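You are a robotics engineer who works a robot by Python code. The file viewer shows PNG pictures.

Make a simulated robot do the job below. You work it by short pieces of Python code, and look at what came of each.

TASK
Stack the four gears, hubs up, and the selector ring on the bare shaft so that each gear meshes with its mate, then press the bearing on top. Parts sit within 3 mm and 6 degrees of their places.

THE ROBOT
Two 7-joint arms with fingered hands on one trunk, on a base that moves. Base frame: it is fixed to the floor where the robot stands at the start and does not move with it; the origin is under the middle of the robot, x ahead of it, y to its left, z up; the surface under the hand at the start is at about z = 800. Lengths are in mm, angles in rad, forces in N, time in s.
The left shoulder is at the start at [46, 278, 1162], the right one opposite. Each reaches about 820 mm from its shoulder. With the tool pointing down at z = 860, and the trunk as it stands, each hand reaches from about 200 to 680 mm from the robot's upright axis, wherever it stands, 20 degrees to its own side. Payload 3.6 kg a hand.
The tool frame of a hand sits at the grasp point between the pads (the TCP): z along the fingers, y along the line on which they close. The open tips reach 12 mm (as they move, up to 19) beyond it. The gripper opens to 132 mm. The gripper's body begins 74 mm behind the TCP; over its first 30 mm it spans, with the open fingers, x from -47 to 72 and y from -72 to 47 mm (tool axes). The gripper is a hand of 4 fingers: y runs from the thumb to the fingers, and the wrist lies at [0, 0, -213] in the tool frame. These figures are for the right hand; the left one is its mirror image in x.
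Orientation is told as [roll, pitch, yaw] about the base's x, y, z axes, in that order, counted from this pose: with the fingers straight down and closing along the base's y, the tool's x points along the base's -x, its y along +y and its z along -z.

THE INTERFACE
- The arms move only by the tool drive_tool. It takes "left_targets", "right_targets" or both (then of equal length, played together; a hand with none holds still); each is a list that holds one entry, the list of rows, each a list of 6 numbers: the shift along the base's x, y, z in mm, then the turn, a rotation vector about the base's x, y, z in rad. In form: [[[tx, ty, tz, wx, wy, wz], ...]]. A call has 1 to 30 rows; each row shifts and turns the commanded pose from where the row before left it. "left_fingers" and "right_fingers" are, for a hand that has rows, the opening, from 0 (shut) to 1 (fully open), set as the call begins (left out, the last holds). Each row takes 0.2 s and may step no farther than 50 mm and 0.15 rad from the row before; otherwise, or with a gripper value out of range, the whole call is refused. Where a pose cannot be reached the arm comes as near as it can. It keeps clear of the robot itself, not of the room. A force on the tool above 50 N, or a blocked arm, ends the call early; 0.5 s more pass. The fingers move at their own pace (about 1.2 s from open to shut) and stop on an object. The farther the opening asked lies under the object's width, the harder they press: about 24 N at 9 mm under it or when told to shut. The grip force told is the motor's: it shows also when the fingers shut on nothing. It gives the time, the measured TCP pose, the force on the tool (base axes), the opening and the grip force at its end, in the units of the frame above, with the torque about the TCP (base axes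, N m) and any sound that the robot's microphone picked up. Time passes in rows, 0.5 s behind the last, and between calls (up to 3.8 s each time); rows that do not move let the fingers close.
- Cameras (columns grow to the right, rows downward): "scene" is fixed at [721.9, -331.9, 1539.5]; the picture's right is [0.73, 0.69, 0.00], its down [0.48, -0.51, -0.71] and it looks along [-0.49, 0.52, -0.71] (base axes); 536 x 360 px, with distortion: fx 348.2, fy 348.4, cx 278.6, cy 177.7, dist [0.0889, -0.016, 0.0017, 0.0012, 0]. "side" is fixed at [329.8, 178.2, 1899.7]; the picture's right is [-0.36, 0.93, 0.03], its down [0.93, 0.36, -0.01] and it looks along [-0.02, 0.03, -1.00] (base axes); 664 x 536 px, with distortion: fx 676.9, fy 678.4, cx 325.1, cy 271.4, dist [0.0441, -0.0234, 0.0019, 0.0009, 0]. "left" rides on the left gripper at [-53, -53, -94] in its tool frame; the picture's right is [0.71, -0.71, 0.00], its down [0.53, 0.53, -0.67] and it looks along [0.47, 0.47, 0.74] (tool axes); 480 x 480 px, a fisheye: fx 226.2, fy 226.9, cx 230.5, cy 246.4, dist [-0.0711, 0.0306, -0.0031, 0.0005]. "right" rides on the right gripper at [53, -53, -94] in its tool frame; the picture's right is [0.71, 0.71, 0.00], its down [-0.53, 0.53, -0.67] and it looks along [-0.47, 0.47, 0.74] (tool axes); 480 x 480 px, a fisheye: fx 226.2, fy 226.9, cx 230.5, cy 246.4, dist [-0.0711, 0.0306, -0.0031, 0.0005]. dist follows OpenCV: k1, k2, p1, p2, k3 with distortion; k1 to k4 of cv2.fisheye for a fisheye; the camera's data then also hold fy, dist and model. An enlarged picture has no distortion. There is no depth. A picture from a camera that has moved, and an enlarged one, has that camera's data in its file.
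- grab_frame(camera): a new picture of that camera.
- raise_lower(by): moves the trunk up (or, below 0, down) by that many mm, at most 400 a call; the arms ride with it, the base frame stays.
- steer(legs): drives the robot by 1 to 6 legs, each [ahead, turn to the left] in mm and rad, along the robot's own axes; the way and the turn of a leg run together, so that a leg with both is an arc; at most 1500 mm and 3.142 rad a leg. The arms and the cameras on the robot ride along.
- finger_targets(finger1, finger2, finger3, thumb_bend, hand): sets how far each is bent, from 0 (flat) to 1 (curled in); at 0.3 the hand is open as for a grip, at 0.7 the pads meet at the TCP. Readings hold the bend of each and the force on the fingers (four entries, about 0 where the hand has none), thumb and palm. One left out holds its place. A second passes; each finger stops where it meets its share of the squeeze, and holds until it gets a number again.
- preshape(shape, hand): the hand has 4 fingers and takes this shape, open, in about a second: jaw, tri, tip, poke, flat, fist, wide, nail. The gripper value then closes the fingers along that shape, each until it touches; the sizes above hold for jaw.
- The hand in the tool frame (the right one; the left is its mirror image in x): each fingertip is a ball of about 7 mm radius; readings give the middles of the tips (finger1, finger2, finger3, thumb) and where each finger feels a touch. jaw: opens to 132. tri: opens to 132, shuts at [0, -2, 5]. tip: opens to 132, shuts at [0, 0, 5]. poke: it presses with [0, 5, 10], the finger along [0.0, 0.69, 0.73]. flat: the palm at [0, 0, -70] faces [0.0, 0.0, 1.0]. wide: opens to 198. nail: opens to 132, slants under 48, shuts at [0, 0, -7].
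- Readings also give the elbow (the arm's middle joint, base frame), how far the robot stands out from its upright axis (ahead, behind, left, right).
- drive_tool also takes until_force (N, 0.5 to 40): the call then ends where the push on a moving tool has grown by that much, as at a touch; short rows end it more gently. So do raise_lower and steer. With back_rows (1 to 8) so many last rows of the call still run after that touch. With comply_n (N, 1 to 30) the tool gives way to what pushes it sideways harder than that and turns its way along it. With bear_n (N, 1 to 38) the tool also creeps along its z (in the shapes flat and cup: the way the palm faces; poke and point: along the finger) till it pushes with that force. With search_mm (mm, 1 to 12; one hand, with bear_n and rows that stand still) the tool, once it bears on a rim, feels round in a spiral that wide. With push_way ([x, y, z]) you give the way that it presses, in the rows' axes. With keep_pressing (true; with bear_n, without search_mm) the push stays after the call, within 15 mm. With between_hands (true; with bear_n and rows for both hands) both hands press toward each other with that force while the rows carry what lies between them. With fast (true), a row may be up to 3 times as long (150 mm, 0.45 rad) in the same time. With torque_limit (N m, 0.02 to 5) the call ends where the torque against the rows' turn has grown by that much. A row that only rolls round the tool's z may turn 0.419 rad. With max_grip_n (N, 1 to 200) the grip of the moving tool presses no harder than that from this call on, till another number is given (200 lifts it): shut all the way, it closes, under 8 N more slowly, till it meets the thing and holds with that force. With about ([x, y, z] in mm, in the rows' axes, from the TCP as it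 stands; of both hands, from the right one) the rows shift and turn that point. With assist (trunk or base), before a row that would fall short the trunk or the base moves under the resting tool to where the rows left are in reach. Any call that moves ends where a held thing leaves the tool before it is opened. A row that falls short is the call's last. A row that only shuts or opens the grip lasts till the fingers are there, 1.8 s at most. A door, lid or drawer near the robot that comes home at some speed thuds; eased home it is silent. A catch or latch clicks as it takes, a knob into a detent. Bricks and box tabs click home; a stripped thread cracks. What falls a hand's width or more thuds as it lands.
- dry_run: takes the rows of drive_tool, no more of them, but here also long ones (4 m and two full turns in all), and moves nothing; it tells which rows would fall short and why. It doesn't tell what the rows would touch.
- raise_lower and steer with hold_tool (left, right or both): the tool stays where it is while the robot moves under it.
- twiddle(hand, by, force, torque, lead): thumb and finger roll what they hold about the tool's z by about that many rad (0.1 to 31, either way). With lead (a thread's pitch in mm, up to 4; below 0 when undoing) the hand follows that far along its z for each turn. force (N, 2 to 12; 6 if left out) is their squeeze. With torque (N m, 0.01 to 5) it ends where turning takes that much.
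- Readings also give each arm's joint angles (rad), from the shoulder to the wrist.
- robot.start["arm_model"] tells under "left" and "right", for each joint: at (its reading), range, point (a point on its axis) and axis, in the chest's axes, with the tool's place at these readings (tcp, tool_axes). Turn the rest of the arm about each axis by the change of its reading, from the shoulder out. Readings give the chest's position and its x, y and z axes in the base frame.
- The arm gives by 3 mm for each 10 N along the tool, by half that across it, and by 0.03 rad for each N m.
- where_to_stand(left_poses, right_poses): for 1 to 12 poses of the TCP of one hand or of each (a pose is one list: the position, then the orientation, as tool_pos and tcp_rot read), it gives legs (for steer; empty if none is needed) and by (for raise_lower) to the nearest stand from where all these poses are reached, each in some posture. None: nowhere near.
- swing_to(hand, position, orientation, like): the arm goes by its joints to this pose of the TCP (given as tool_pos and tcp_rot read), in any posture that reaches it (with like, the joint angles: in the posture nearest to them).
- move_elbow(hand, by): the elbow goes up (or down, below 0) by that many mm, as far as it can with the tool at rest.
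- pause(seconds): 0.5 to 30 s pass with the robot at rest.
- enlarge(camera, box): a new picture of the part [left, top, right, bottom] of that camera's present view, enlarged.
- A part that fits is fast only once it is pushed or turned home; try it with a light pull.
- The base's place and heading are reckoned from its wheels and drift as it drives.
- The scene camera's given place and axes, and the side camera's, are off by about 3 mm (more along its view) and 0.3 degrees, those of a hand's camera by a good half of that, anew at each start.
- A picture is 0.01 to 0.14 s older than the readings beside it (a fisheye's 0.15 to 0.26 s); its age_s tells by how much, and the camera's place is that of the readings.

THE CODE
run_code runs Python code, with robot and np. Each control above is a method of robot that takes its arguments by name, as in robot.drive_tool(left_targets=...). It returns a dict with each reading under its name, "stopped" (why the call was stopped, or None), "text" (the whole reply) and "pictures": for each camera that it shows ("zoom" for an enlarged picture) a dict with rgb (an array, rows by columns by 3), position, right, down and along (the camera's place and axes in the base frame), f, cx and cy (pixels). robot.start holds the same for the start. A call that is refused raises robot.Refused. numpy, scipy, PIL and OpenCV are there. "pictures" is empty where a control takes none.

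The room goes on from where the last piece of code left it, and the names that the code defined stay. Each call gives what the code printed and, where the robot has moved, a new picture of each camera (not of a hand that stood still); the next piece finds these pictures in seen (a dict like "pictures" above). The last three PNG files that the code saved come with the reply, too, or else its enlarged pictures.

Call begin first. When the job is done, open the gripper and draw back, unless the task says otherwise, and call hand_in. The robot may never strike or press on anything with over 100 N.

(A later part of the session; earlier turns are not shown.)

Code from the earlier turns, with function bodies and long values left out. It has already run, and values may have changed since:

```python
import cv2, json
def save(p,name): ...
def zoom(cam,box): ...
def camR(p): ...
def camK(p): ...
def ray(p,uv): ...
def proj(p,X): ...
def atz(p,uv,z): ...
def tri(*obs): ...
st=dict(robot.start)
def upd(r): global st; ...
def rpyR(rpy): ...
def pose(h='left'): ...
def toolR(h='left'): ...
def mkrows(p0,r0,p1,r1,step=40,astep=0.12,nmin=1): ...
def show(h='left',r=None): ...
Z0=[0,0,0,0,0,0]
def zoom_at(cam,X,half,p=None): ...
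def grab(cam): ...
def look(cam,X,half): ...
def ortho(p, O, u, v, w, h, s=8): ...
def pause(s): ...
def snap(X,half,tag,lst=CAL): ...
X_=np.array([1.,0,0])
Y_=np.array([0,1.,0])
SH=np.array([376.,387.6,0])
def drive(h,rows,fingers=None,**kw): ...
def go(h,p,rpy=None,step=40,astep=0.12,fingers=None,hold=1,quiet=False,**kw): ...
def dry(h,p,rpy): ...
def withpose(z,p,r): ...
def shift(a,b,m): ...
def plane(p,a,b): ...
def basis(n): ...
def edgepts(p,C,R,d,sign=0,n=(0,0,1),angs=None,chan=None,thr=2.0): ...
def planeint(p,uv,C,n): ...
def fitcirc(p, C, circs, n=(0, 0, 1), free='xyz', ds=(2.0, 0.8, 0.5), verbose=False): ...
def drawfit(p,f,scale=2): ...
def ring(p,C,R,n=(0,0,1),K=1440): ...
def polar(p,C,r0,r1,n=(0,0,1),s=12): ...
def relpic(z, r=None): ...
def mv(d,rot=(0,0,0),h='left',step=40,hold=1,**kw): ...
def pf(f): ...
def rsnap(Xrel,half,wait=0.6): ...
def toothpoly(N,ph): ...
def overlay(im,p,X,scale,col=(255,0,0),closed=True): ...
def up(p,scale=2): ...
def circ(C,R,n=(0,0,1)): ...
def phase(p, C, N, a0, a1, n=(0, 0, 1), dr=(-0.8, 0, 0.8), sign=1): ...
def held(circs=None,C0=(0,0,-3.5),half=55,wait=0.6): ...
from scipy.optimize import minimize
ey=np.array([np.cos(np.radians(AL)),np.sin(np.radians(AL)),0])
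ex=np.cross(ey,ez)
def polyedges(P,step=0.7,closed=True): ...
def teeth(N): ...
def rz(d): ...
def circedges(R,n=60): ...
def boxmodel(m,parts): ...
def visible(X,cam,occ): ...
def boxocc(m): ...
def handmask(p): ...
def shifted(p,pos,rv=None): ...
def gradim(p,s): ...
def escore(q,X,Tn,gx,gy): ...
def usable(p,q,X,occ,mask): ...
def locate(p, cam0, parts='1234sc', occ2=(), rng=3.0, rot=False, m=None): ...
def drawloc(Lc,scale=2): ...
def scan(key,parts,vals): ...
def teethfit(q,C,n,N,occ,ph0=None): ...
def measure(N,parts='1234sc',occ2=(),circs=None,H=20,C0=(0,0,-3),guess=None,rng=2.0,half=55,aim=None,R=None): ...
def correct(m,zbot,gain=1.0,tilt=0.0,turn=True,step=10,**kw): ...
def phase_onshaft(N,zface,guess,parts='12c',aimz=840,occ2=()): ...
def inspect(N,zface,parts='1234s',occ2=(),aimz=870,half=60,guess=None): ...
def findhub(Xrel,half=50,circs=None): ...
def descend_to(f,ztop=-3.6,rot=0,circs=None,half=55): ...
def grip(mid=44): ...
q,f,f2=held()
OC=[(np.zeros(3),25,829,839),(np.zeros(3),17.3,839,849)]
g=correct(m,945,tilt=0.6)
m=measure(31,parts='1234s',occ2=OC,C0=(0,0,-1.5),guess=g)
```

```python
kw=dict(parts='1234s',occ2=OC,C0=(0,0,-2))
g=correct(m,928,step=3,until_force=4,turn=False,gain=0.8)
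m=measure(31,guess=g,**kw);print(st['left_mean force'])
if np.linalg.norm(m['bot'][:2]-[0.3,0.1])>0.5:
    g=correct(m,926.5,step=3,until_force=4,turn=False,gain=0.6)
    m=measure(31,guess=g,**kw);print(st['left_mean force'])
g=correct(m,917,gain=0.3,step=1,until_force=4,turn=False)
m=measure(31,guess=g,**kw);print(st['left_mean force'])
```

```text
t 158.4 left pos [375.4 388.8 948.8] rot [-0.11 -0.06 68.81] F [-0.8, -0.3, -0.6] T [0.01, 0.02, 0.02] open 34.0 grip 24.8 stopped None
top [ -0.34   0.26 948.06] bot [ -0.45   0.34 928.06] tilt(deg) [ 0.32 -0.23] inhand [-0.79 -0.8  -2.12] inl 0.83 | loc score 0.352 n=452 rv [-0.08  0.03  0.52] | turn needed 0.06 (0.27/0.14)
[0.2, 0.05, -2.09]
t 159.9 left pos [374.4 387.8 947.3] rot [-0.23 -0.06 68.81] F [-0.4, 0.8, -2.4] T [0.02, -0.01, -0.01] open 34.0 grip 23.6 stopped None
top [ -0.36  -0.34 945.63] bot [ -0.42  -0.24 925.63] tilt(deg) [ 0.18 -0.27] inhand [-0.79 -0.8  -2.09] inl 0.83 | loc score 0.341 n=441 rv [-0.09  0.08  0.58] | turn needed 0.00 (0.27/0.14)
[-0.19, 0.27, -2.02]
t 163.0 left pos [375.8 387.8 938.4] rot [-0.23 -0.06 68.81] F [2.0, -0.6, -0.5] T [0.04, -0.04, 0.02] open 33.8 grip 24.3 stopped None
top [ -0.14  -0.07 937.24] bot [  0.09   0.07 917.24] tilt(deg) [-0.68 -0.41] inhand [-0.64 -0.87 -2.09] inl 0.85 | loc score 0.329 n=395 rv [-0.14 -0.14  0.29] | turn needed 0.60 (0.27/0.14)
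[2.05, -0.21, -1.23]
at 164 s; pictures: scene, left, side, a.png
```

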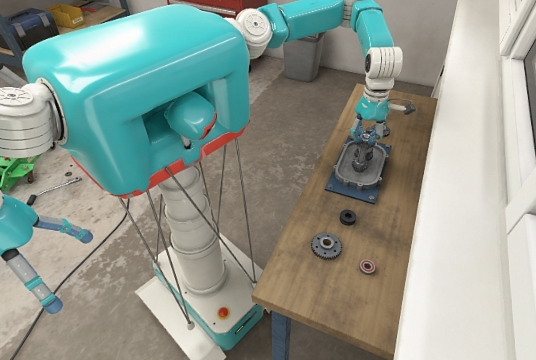

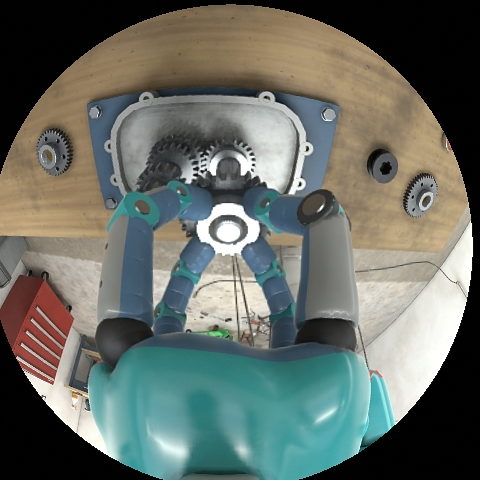

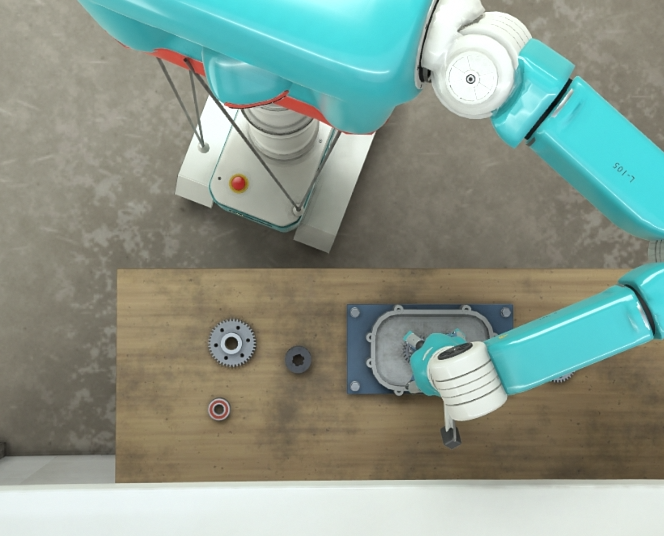

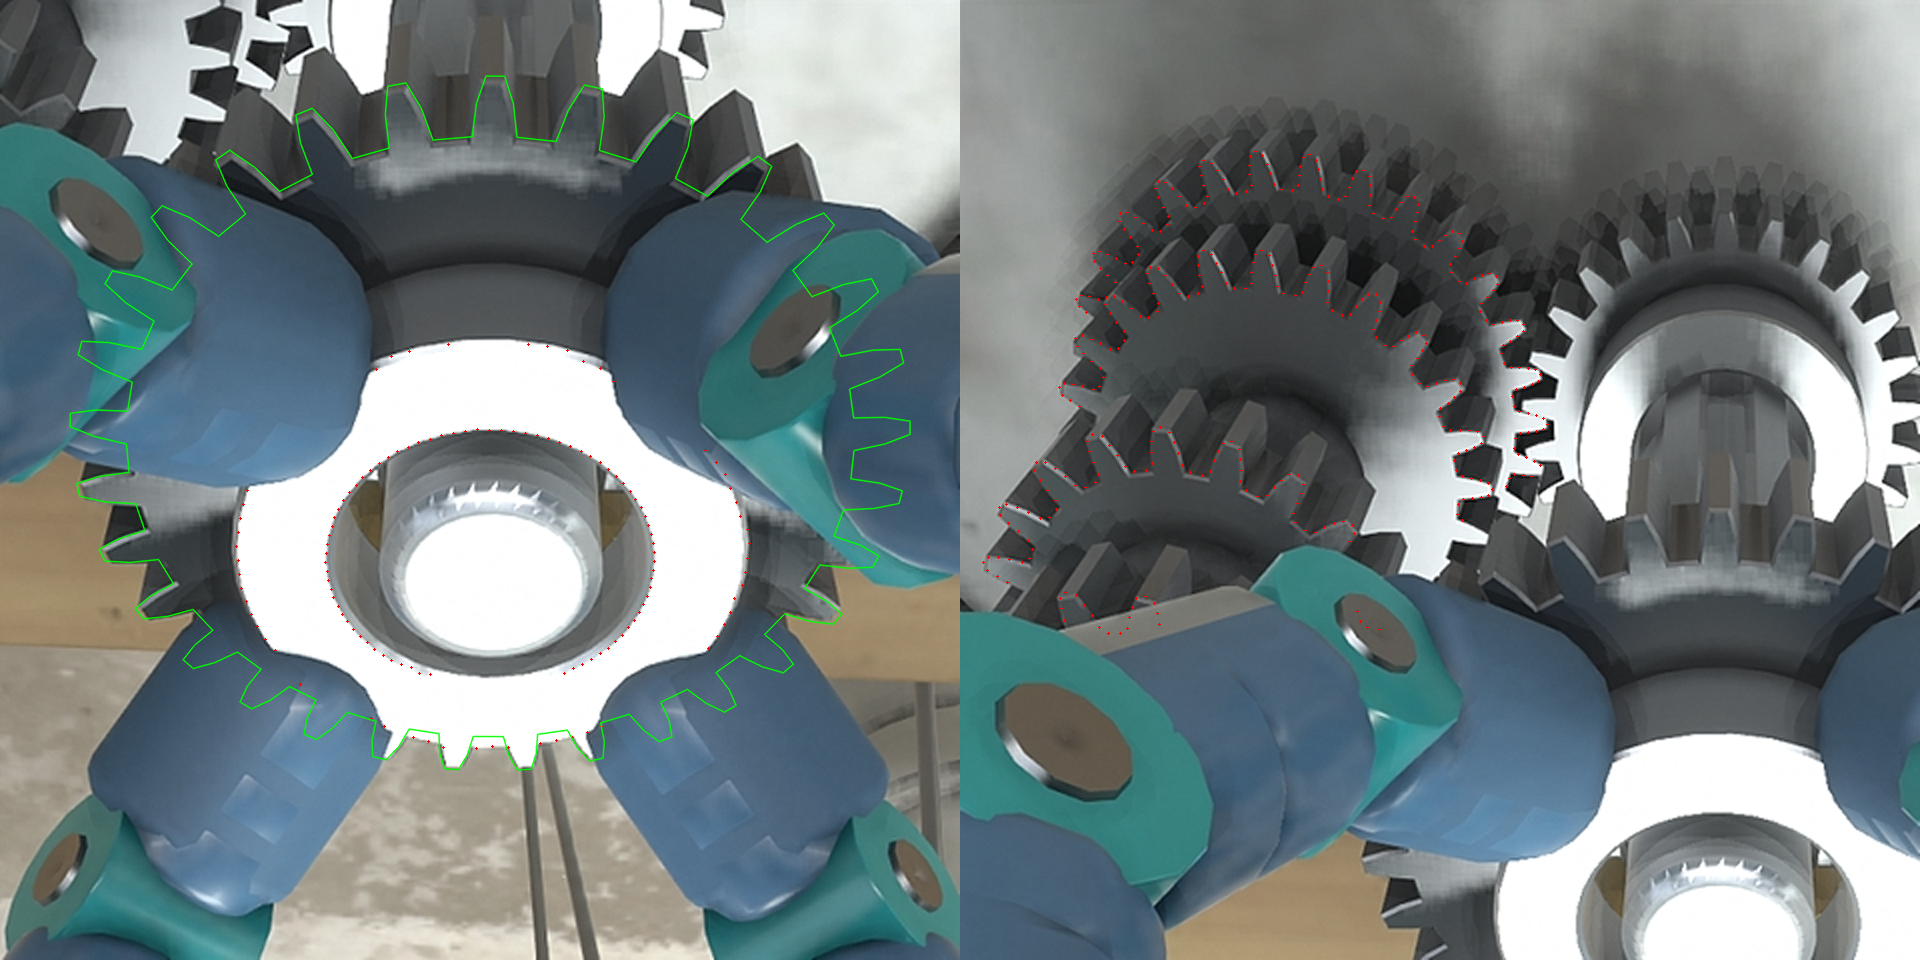

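```python
def relieve(k=0.2,thr=0.8):
    pause(0.5);F=np.array(st['left_mean force']);d=np.where(np.abs(F[:2])>thr,F[:2]*k,0);print('F',F,'shift',d)
    return np.r_[d,0]
g=m['tcp'].copy()
for dz in(-18,-18,-18):
    d=relieve()+[0,0,dz];r=mv(d,step=3,until_force=5);g=g+d
    if r['stopped']: break
relieve()
d=phase_onshaft(31,873.2,g*[0,0,1]+[1,0.8,0],parts='12',aimz=855,occ2=OC)
```

```text
F [ 2.47  0.18 -1.26] shift [0.494 0.   ]
t 166.2 left pos [376.3 388.4 920.9] rot [-0.11 -0.06 68.81] F [-0.7, 0.0, -1.6] T [0.03, 0.07, -0.01] open 33.8 grip 24.1 stopped None
F [-1.02  0.55 -2.08] shift [-0.204  0.   ]
t 168.9 left pos [374.3 388.5 901.3] rot [-0.23 -0.06 68.81] F [0.2, 0.4, -2.2] T [0.01, 0.05, -0.02] open 33.8 grip 24.1 stopped None
F [ 0.24  0.41 -1.98] shift [0. 0.]
t 171.3 left pos [375.9 388.2 885.4] rot [-0.23 -0.06 68.81] F [-0.7, 1.1, -2.0] T [-0.02, 0.0, 0.04] open 34.0 grip 23.4 stopped None
F [-0.12  0.01 -2.01] shift [0. 0.]
face z 872.45 turn needed 1.79 score 0.27/0.17 loc 0.311 [ 0.052 -0.247 -0.098] tcp [ -0.063   0.427 884.745]
at 172 s; pictures: scene, left, side, a.png
```

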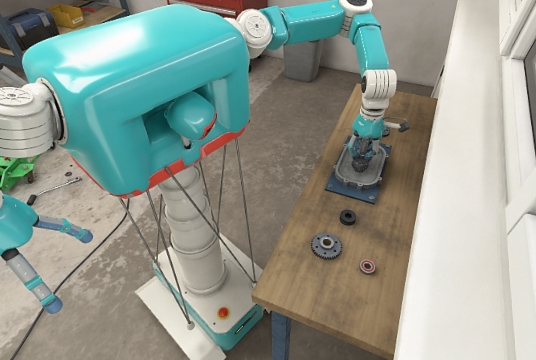

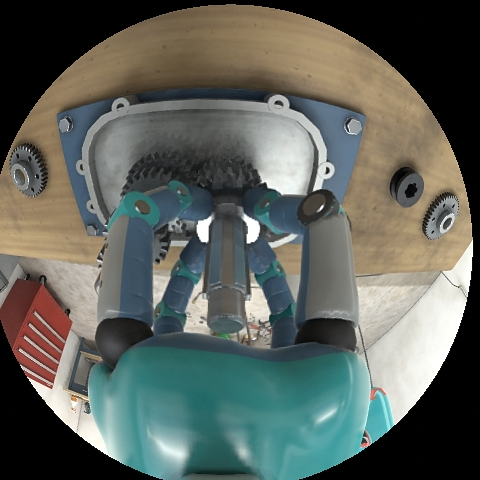

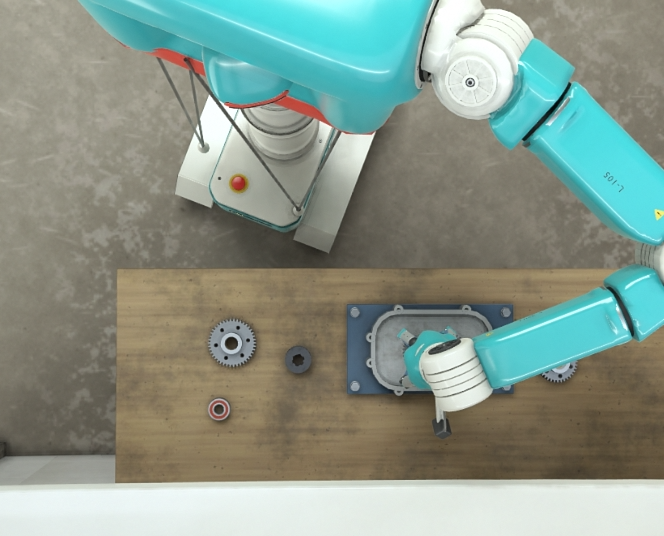

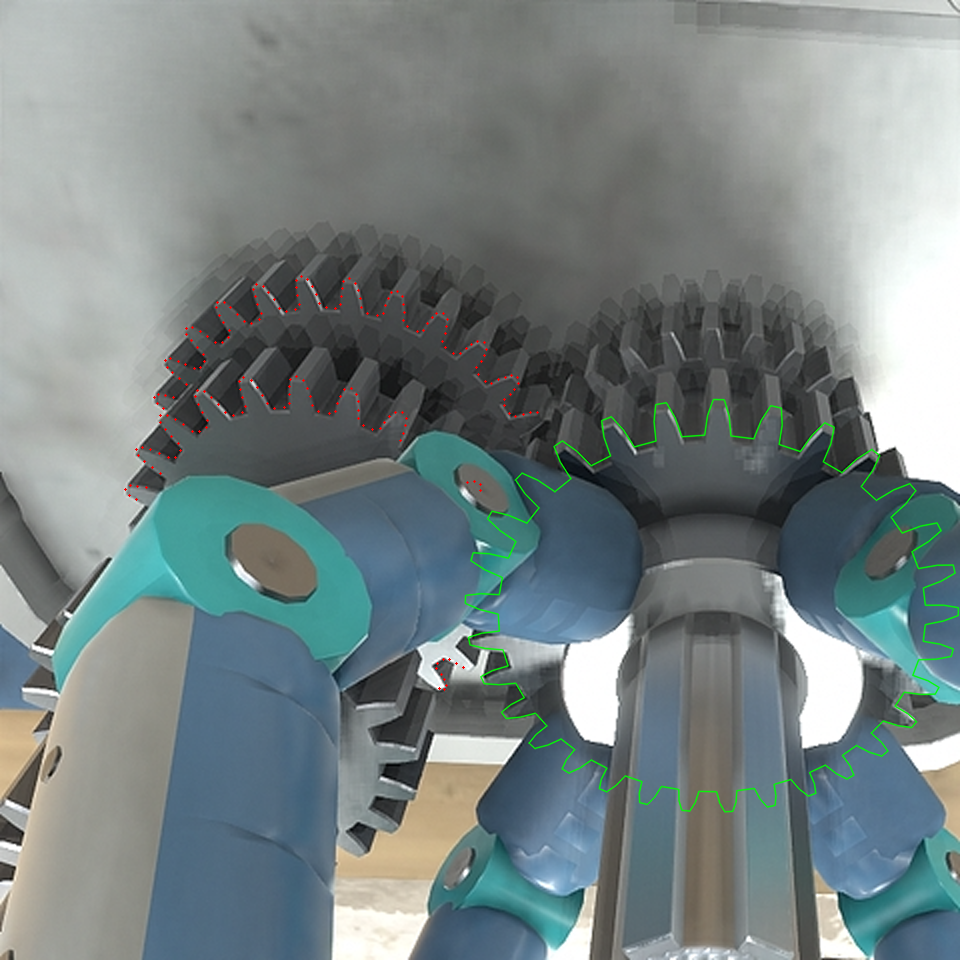

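```python
mv([0,0,0],rot=(0,0,1.3));d=relieve()
r=drive('left',[[d[0]/4,d[1]/4,-0.8,0,0,0]]*4+[[0,0,-0.8,0,0,0]]*18,until_force=5);show();print(st['left_finger forces'])
pause(0.5);print(st['left_mean force'])
q=rsnap(15*ey+[0,0,-15],70);save(up(q),'b.png')
```

```text
t 173.3 left pos [375.7 388.1 884.9] rot [ 0.    0.   70.13] F [0.1, 0.7, -1.5] T [-0.02, 0.02, -0.01] open 34.3 grip 23.9 stopped None
F [-0.11  0.65 -1.96] shift [0. 0.]
t 178.4 left pos [376.8 388.5 872.3] rot [ 0.    0.   70.13] F [-1.6, -0.1, 0.3] T [-0.03, -0.01, -0.01] open 34.5 grip 23.8 stopped stopped in row 20 (left hand): the force on the tool changed by as much as was asked; the commanded pose now lies on the row's line, as far along as the tool got
[19.6, 21.6, 19.2, 0.1, 20.5, 0.1]
[-1.75, 0.31, -0.16]
at 179 s; pictures: scene, left, side, b.png
```

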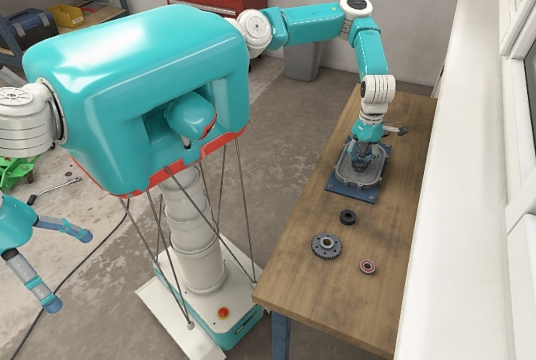

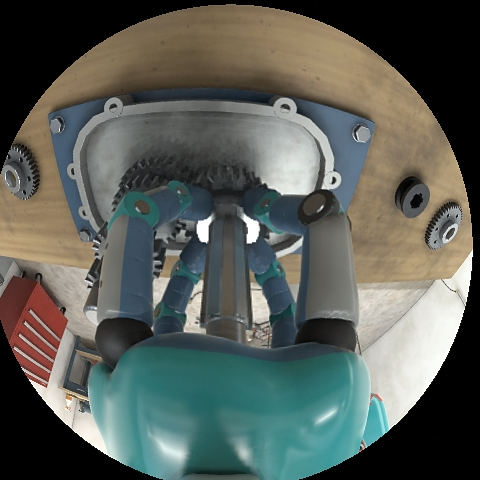

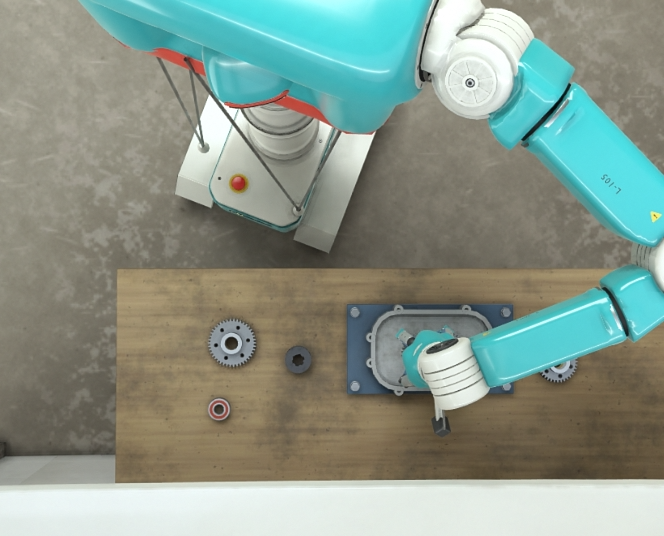

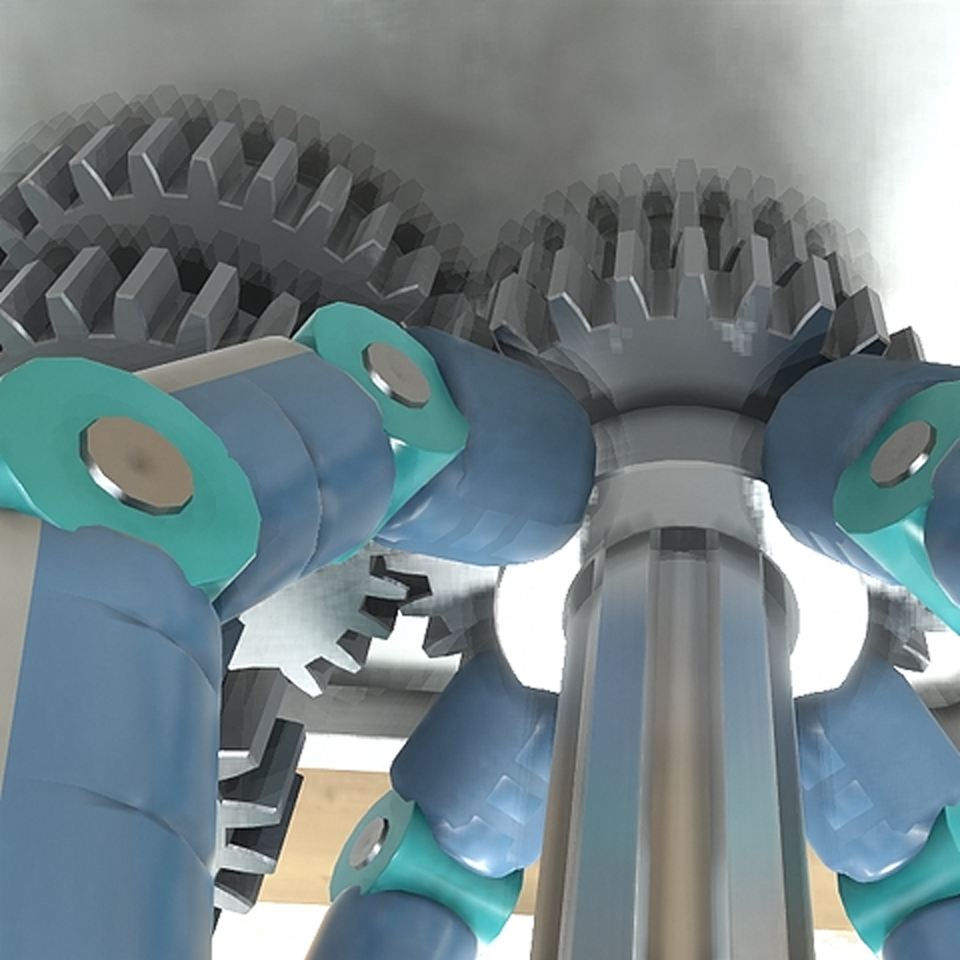

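```python
mv([-0.3,0,0.2])
drive('left',[Z0]*4,fingers=42/132);print(st['left_finger forces'])
mv([0,0,110],step=5,until_force=5)
drive('left',[Z0]*4,fingers=100/132)
Lc=inspect(31,859,occ2=OC)
```

```text
t 180.4 left pos [376.8 388.6 872.3] rot [ 0.    0.   70.13] F [-2.4, 0.6, -0.8] T [0.0, -0.02, 0.02] open 34.5 grip 24.3 stopped None
[0.0, 1.7, 0.8, 0.0, 1.5, 0.1]
t 187.5 left pos [376.6 388.3 979.4] rot [-0.06  0.   70.13] F [0.0, 0.5, -0.1] T [0.01, 0.01, -0.01] open 42.1 grip 0.0 stopped None
face z 858.0 (want 859 ) phase off 0.89 score 0.41/0.23 loc 0.377 [-0.124  0.122  0.667] tcp [  1.709   2.127 979.972]
at 190 s; pictures: scene, left, side, a.png
```

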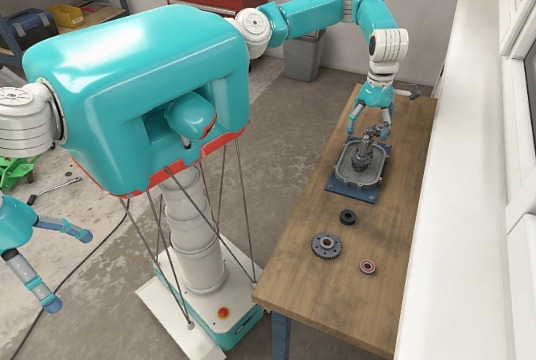

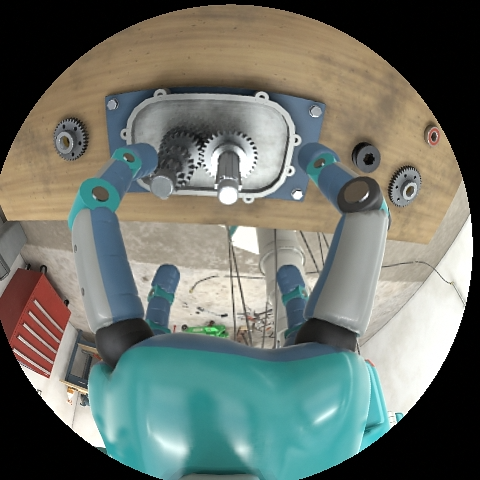

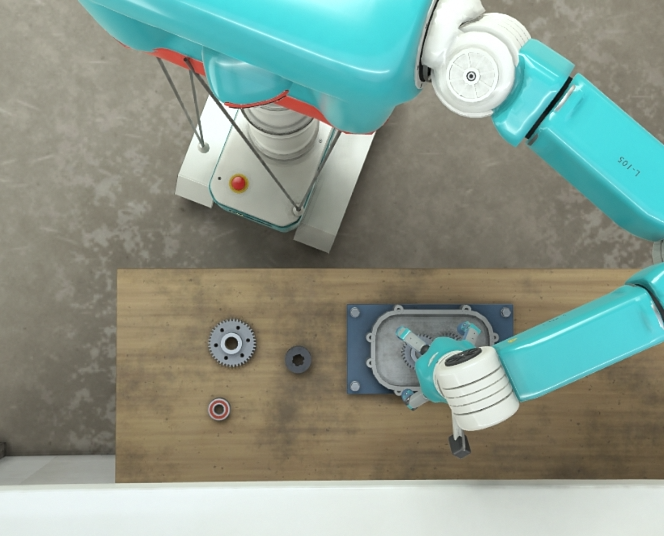

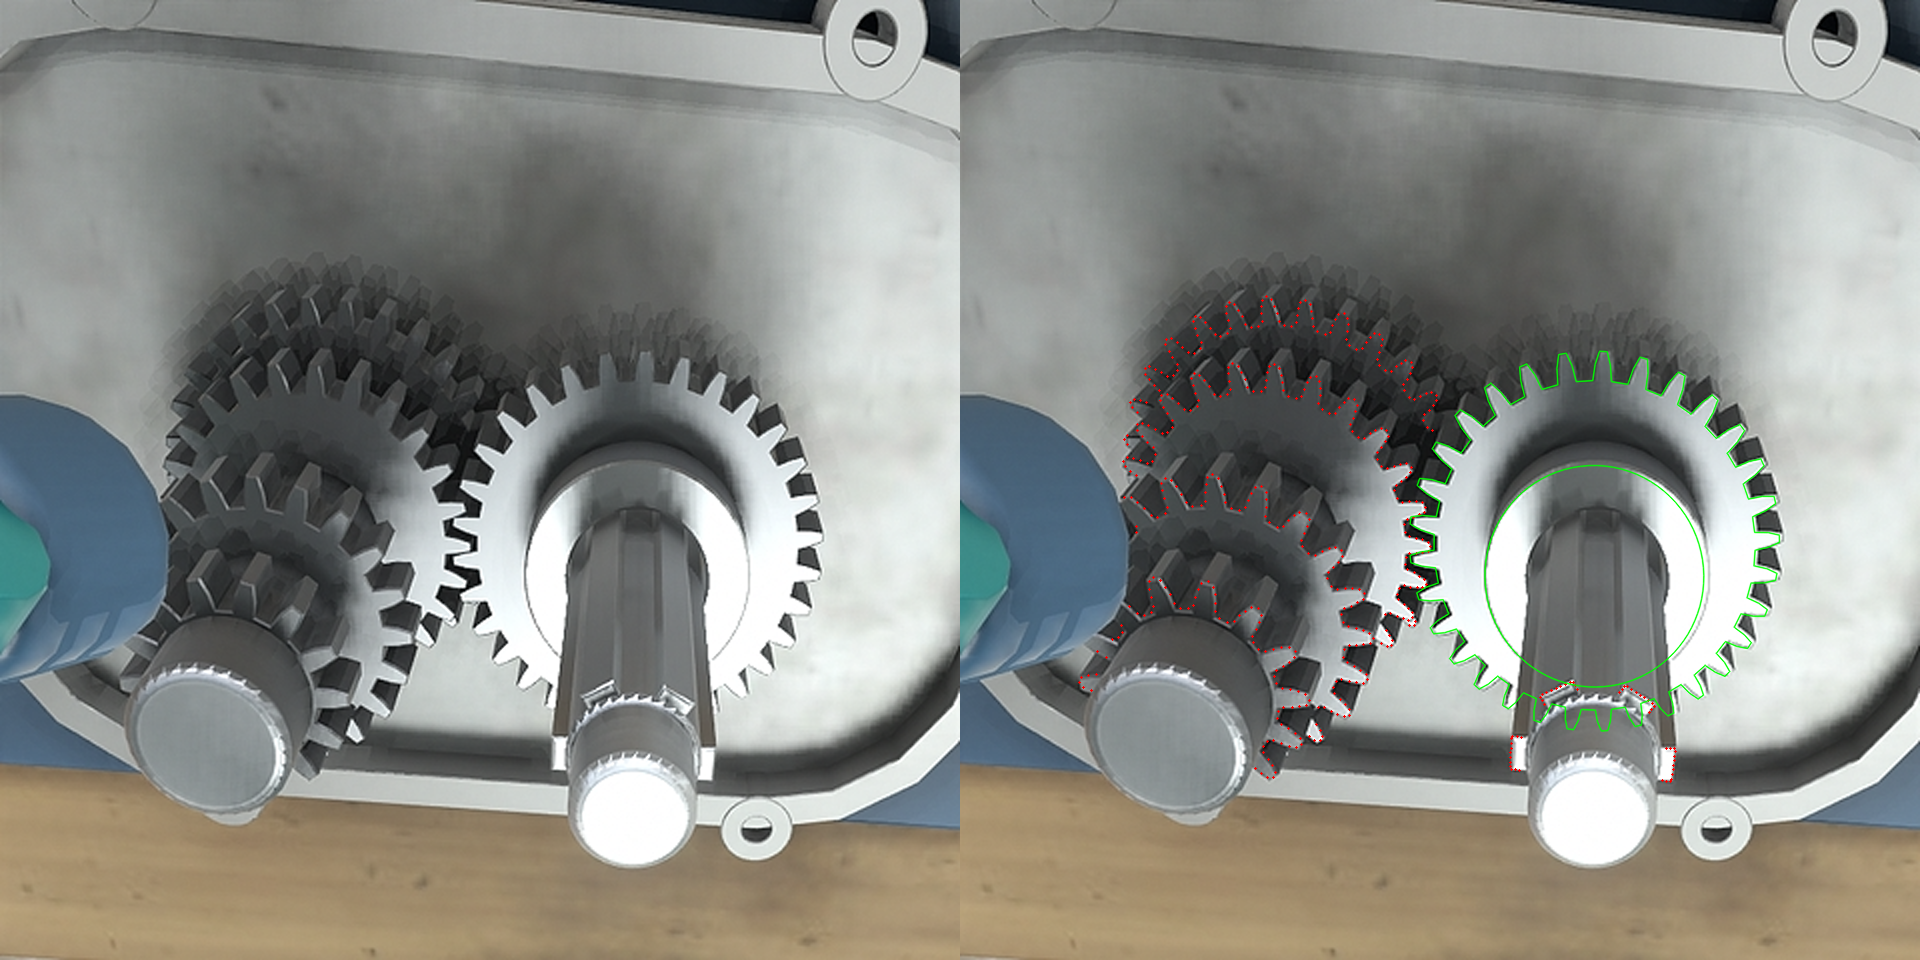

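```python
go('left',SH+[0,0,1000],(0,0,66))
RG=np.array([456.,217,0])
go('left',RG+[0,0,1000],(0,0,66))
go('left',RG-45*ex+[0,0,865],(0,0,66),step=25)
qa=rsnap(45*ex+[0,0,-52],40)
go('left',RG+[0,0,845],(0,0,66),step=25)
qb=rsnap([0,0,-33],42)
go('left',RG+35*ex+[0,0,845],(0,0,66),step=25)
qc=rsnap(-35*ex+[0,0,-35],40)
save(np.hstack([up(qa),up(qb)]),'a.png');save(up(qc),'b.png')
save(np.hstack([ortho(qa,45*ex+[0,0,-49],X_,Y_,56,56,14),ortho(qb,[0,0,-29],X_,Y_,56,56,14)]),'c.png')
```

```text
t 190.6 left pos [375.7 386.6 998.2] rot [-0.52  0.11 66.18] F [0.5, 0.4, -0.7] T [0.02, 0.02, -0.01] open 99.6 grip 0.0 stopped None
t 192.2 left pos [458.4 216.9 997.7] rot [-0.34  0.11 66.41] F [0.0, -0.4, 0.3] T [-0.02, -0.01, -0.02] open 99.6 grip 0.2 stopped None
t 193.8 left pos [413.6 200.7 862.4] rot [-0.34  0.17 66.29] F [0.0, -0.3, 0.1] T [-0.01, -0.01, -0.02] open 99.6 grip 0.1 stopped None
t 195.3 left pos [455.5 216.2 841.2] rot [-0.34  0.17 66.29] F [0.2, 0.3, -0.1] T [0.02, -0.01, 0.03] open 99.6 grip 0.0 stopped None
t 196.9 left pos [488.5 230.1 842. ] rot [-0.46  0.23 66.23] F [0.3, -0.9, -0.3] T [0.01, 0.0, 0.03] open 99.6 grip 0.2 stopped None
at 197 s; pictures: scene, left, side, a.png, b.png, c.png
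```

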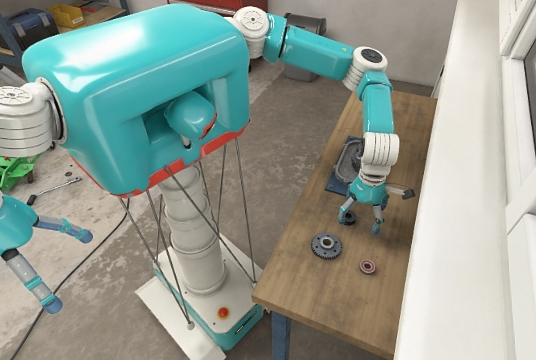

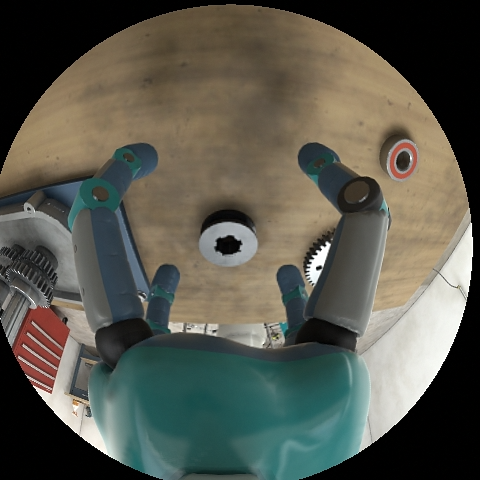

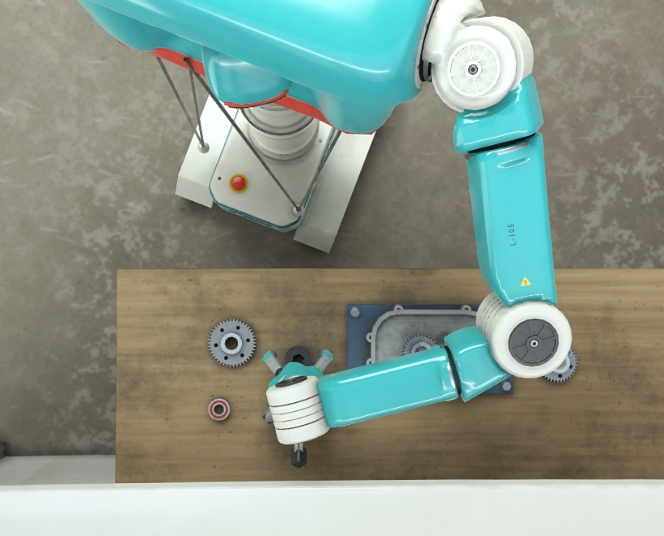

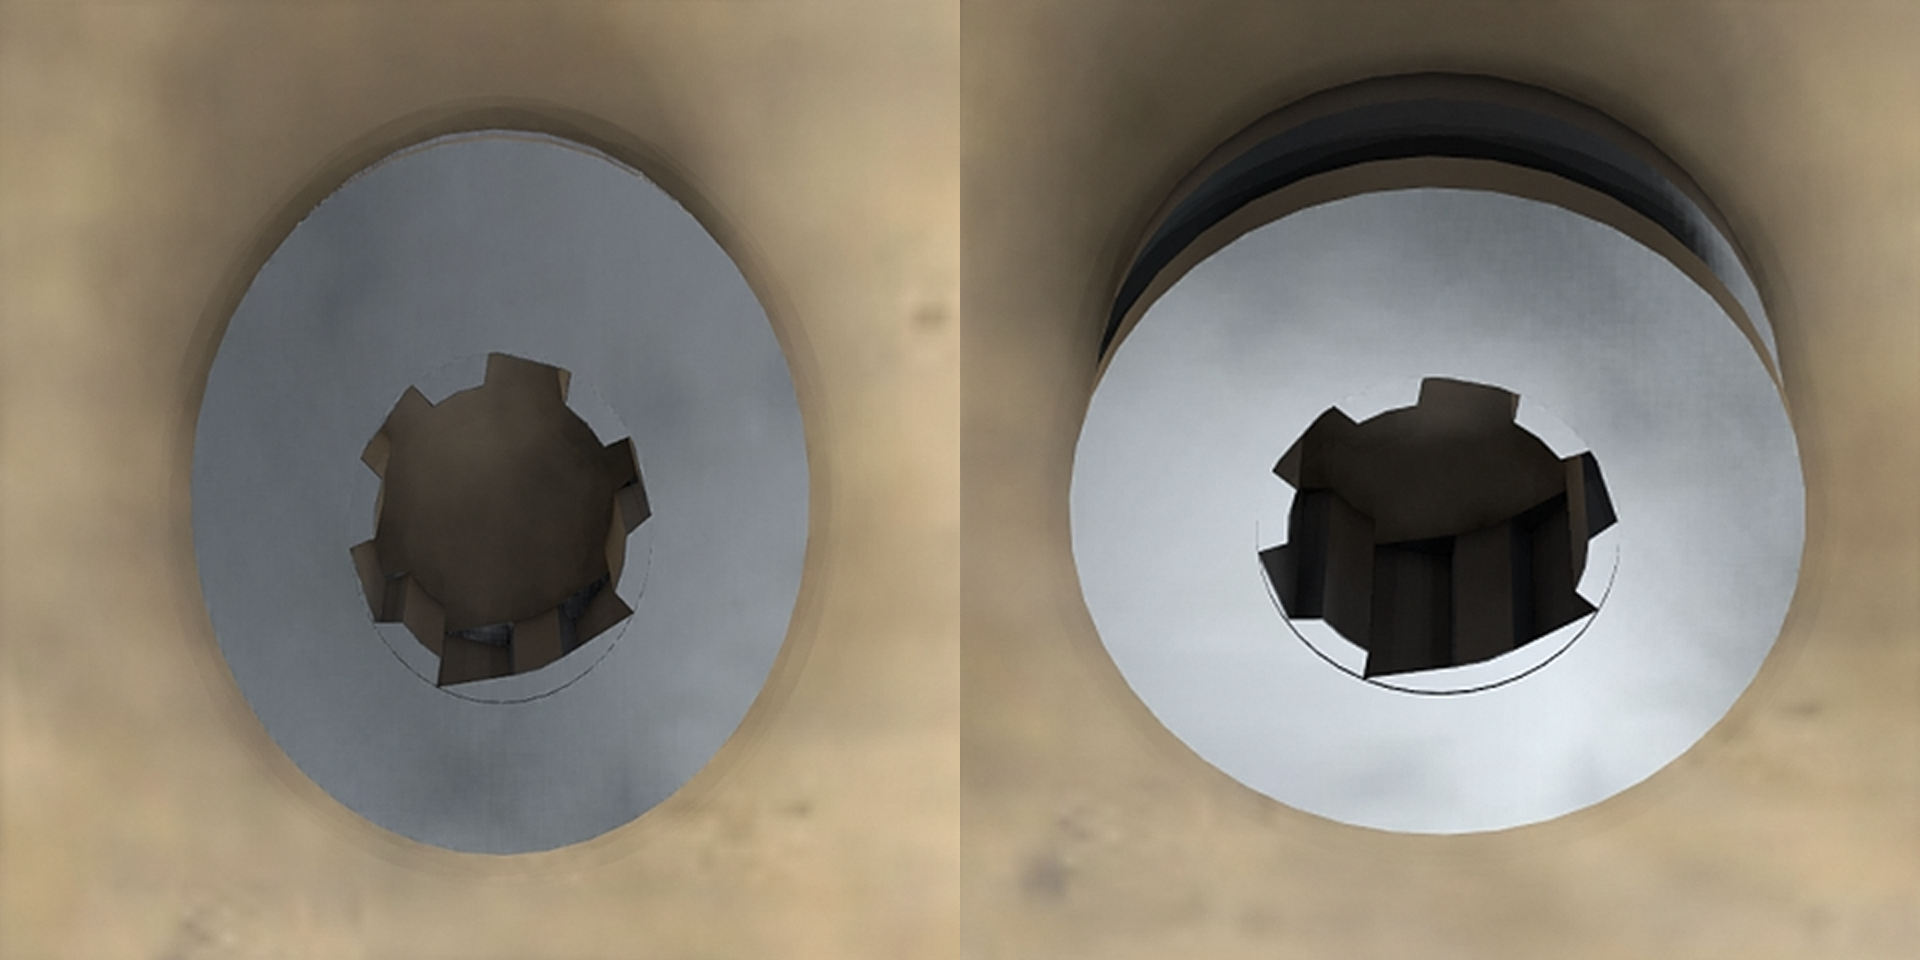

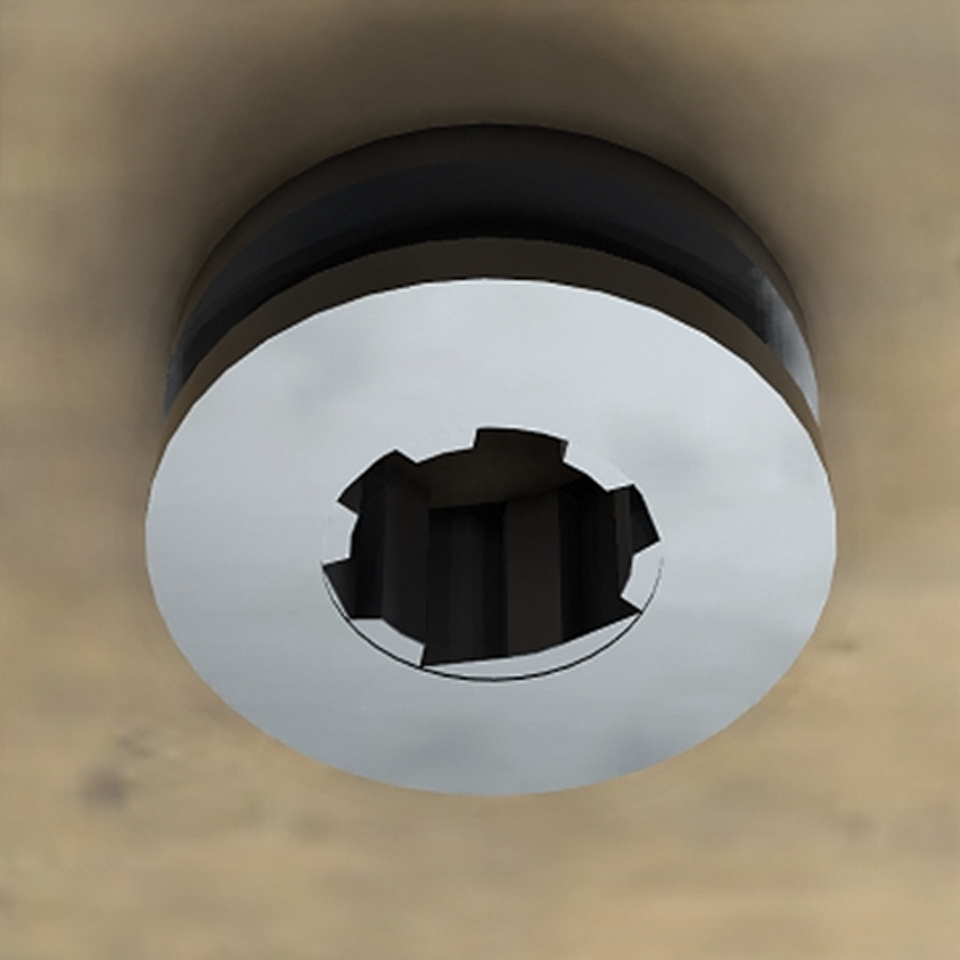

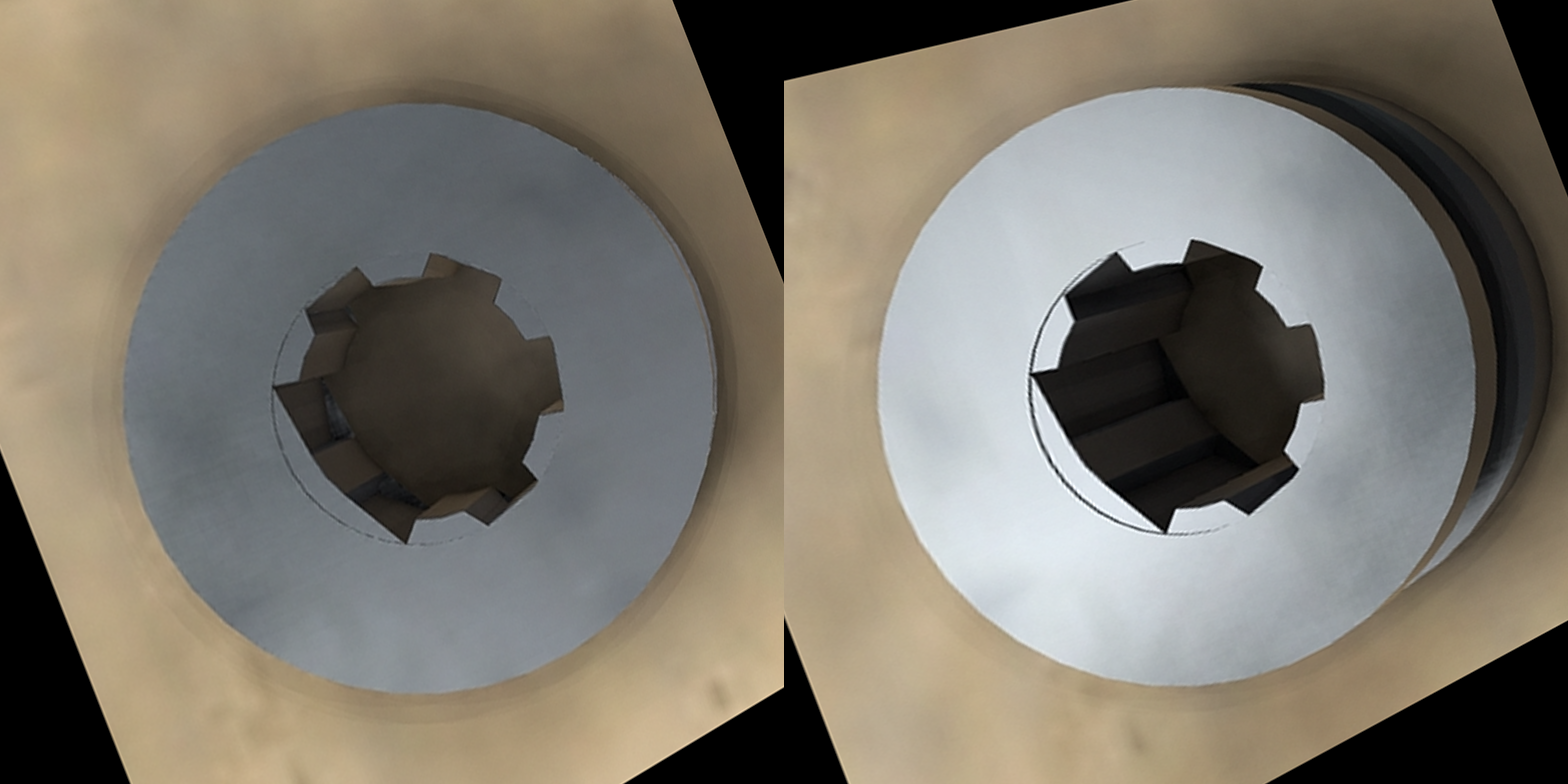

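```python
def ringmodel():
    X=[];Tn=[];k=[]
    for j in range(6):
        Rm=rz(60*j)
        for sg in(-1,1):
            for r_ in(8.5,8.9,9.3,9.7): X.append(Rm@[r_,sg*2.6,0]);Tn.append(Rm@[1,0,0])
        for w in np.linspace(-2.1,2.1,7): X.append(Rm@[np.sqrt(10.25**2-w*w),w,0]);Tn.append(Rm@[-w/10.25,1,0])
        for a in np.radians(np.linspace(21,39,6)): X.append(Rm@[8.5*np.cos(a),8.5*np.sin(a),0]);Tn.append(Rm@[-np.sin(a),np.cos(a),0])
    x,t=circedges(20.95,120)
    return np.vstack([X,x]),np.vstack([Tn,t])
RX,RT=ringmodel()
def fingermask(p):
    g=cv2.GaussianBlur(p['rgb'],(0,0),1.5).astype(float)
    m=((g[...,2]-g[...,0])>0.27*g[...,2])|((g[...,1]-g[...,0])>0.27*g[...,1])
    m&=g.max(2)>35
    return cv2.dilate(cv2.morphologyEx(m.astype(np.uint8),cv2.MORPH_OPEN,np.ones((5,5))),np.ones((7,7)))>0
def partfit(q,C0,X,Tn,sym=60,ph0=None,tilt=True,rng=3,occ=(),n0=(0,0,1)):
    mask=fingermask(q);C=np.array(C0,float)
    def P(C,n,ph):
        u,v,n=basis(n);B=rz(ph).T@np.array([u,v,n]);return C+X@B,Tn@B
    def sc(C,n,ph,g,ok=None):
        A,B=P(C,n,ph)
        ok=usable(q,q,A,occ,mask) if ok is None else ok
        return escore(q,A[ok],B[ok],*g).mean()
    g=gradim(q,2.0);n=np.array(n0,float);ph=ph0 or 0.
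    for it in range(2):
        if rng: C=max((C+[a,b,0] for a in np.arange(-rng,rng+.01,.4) for b in np.arange(-rng,rng+.01,.4)),key=lambda c:sc(c,n,ph,g))
        if sym: ph=max(np.arange(0,sym,0.5),key=lambda p_:sc(C,n,p_,g))
        rng=min(rng,1.2)
    for s in(2.0,1.2,0.8):
        g=gradim(q,s);ok=usable(q,q,P(C,n,ph)[0],occ,mask)
        d=C-q['position'];d/=np.linalg.norm(d)
        def un(x): return C+[x[0],x[1],0]+3*x[2]*d,n+(np.r_[x[4:6]/20,0] if tilt else 0),ph+3*x[3]
        k=6 if tilt else 4
        r=minimize(lambda x:-sc(*un(x),g,ok),np.zeros(k),method='Nelder-Mead',options=dict(initial_simplex=np.vstack([np.zeros(k),0.2*np.eye(k)]),xatol=0.005,fatol=1e-6,maxfev=2000))
        C,n,ph=un(r.x);n=n/np.linalg.norm(n)
    return dict(C=C,n=n,ph=ph,score=-r.fun,pts=[proj(q,P(C,n,ph)[0][ok])])
for q_,c_ in[(qa,45*ex+[2,0,-46]),(qb,[0,0,-26]),(qc,-35*ex+[0,0,-26])]:
    f=partfit(q_,c_,RX,RT,rng=4);print(f['C'],f['n'],f['ph'],f['score'])
go('left',RG+[0,0,845],(0.3,-0.15,82),fingers=66/132)
q=rsnap([0,0,-30],45);f=partfit(q,[0,0,-26],RX,RT,rng=4);print(f['C'],f['n'],f['ph'],f['score'])
save(drawfit(q,f,2),'a.png')
```

```text
[ 44.048  15.697 -48.618] [0.029 0.011 1.   ] 9.986569327045121 0.25642791979730833
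[  1.349   0.845 -26.881] [0.003 0.003 1.   ] 10.085702053067296 0.4093655038285672
[-31.699 -12.81  -27.248] [-0.01 -0.    1.  ] 10.258738333805358 0.45650705786368617
t 198.6 left pos [454.3 216.8 841.2] rot [ 0.06 -0.06 82.05] F [-0.4, -0.7, -0.6] T [0.02, 0.03, 0.03] open 63.9 grip 0.0 stopped None
[  2.181  -0.572 -26.496] [0.001 0.    1.   ] 10.035565094621711 0.4399291959437584
at 199 s; pictures: scene, left, side, a.png
```

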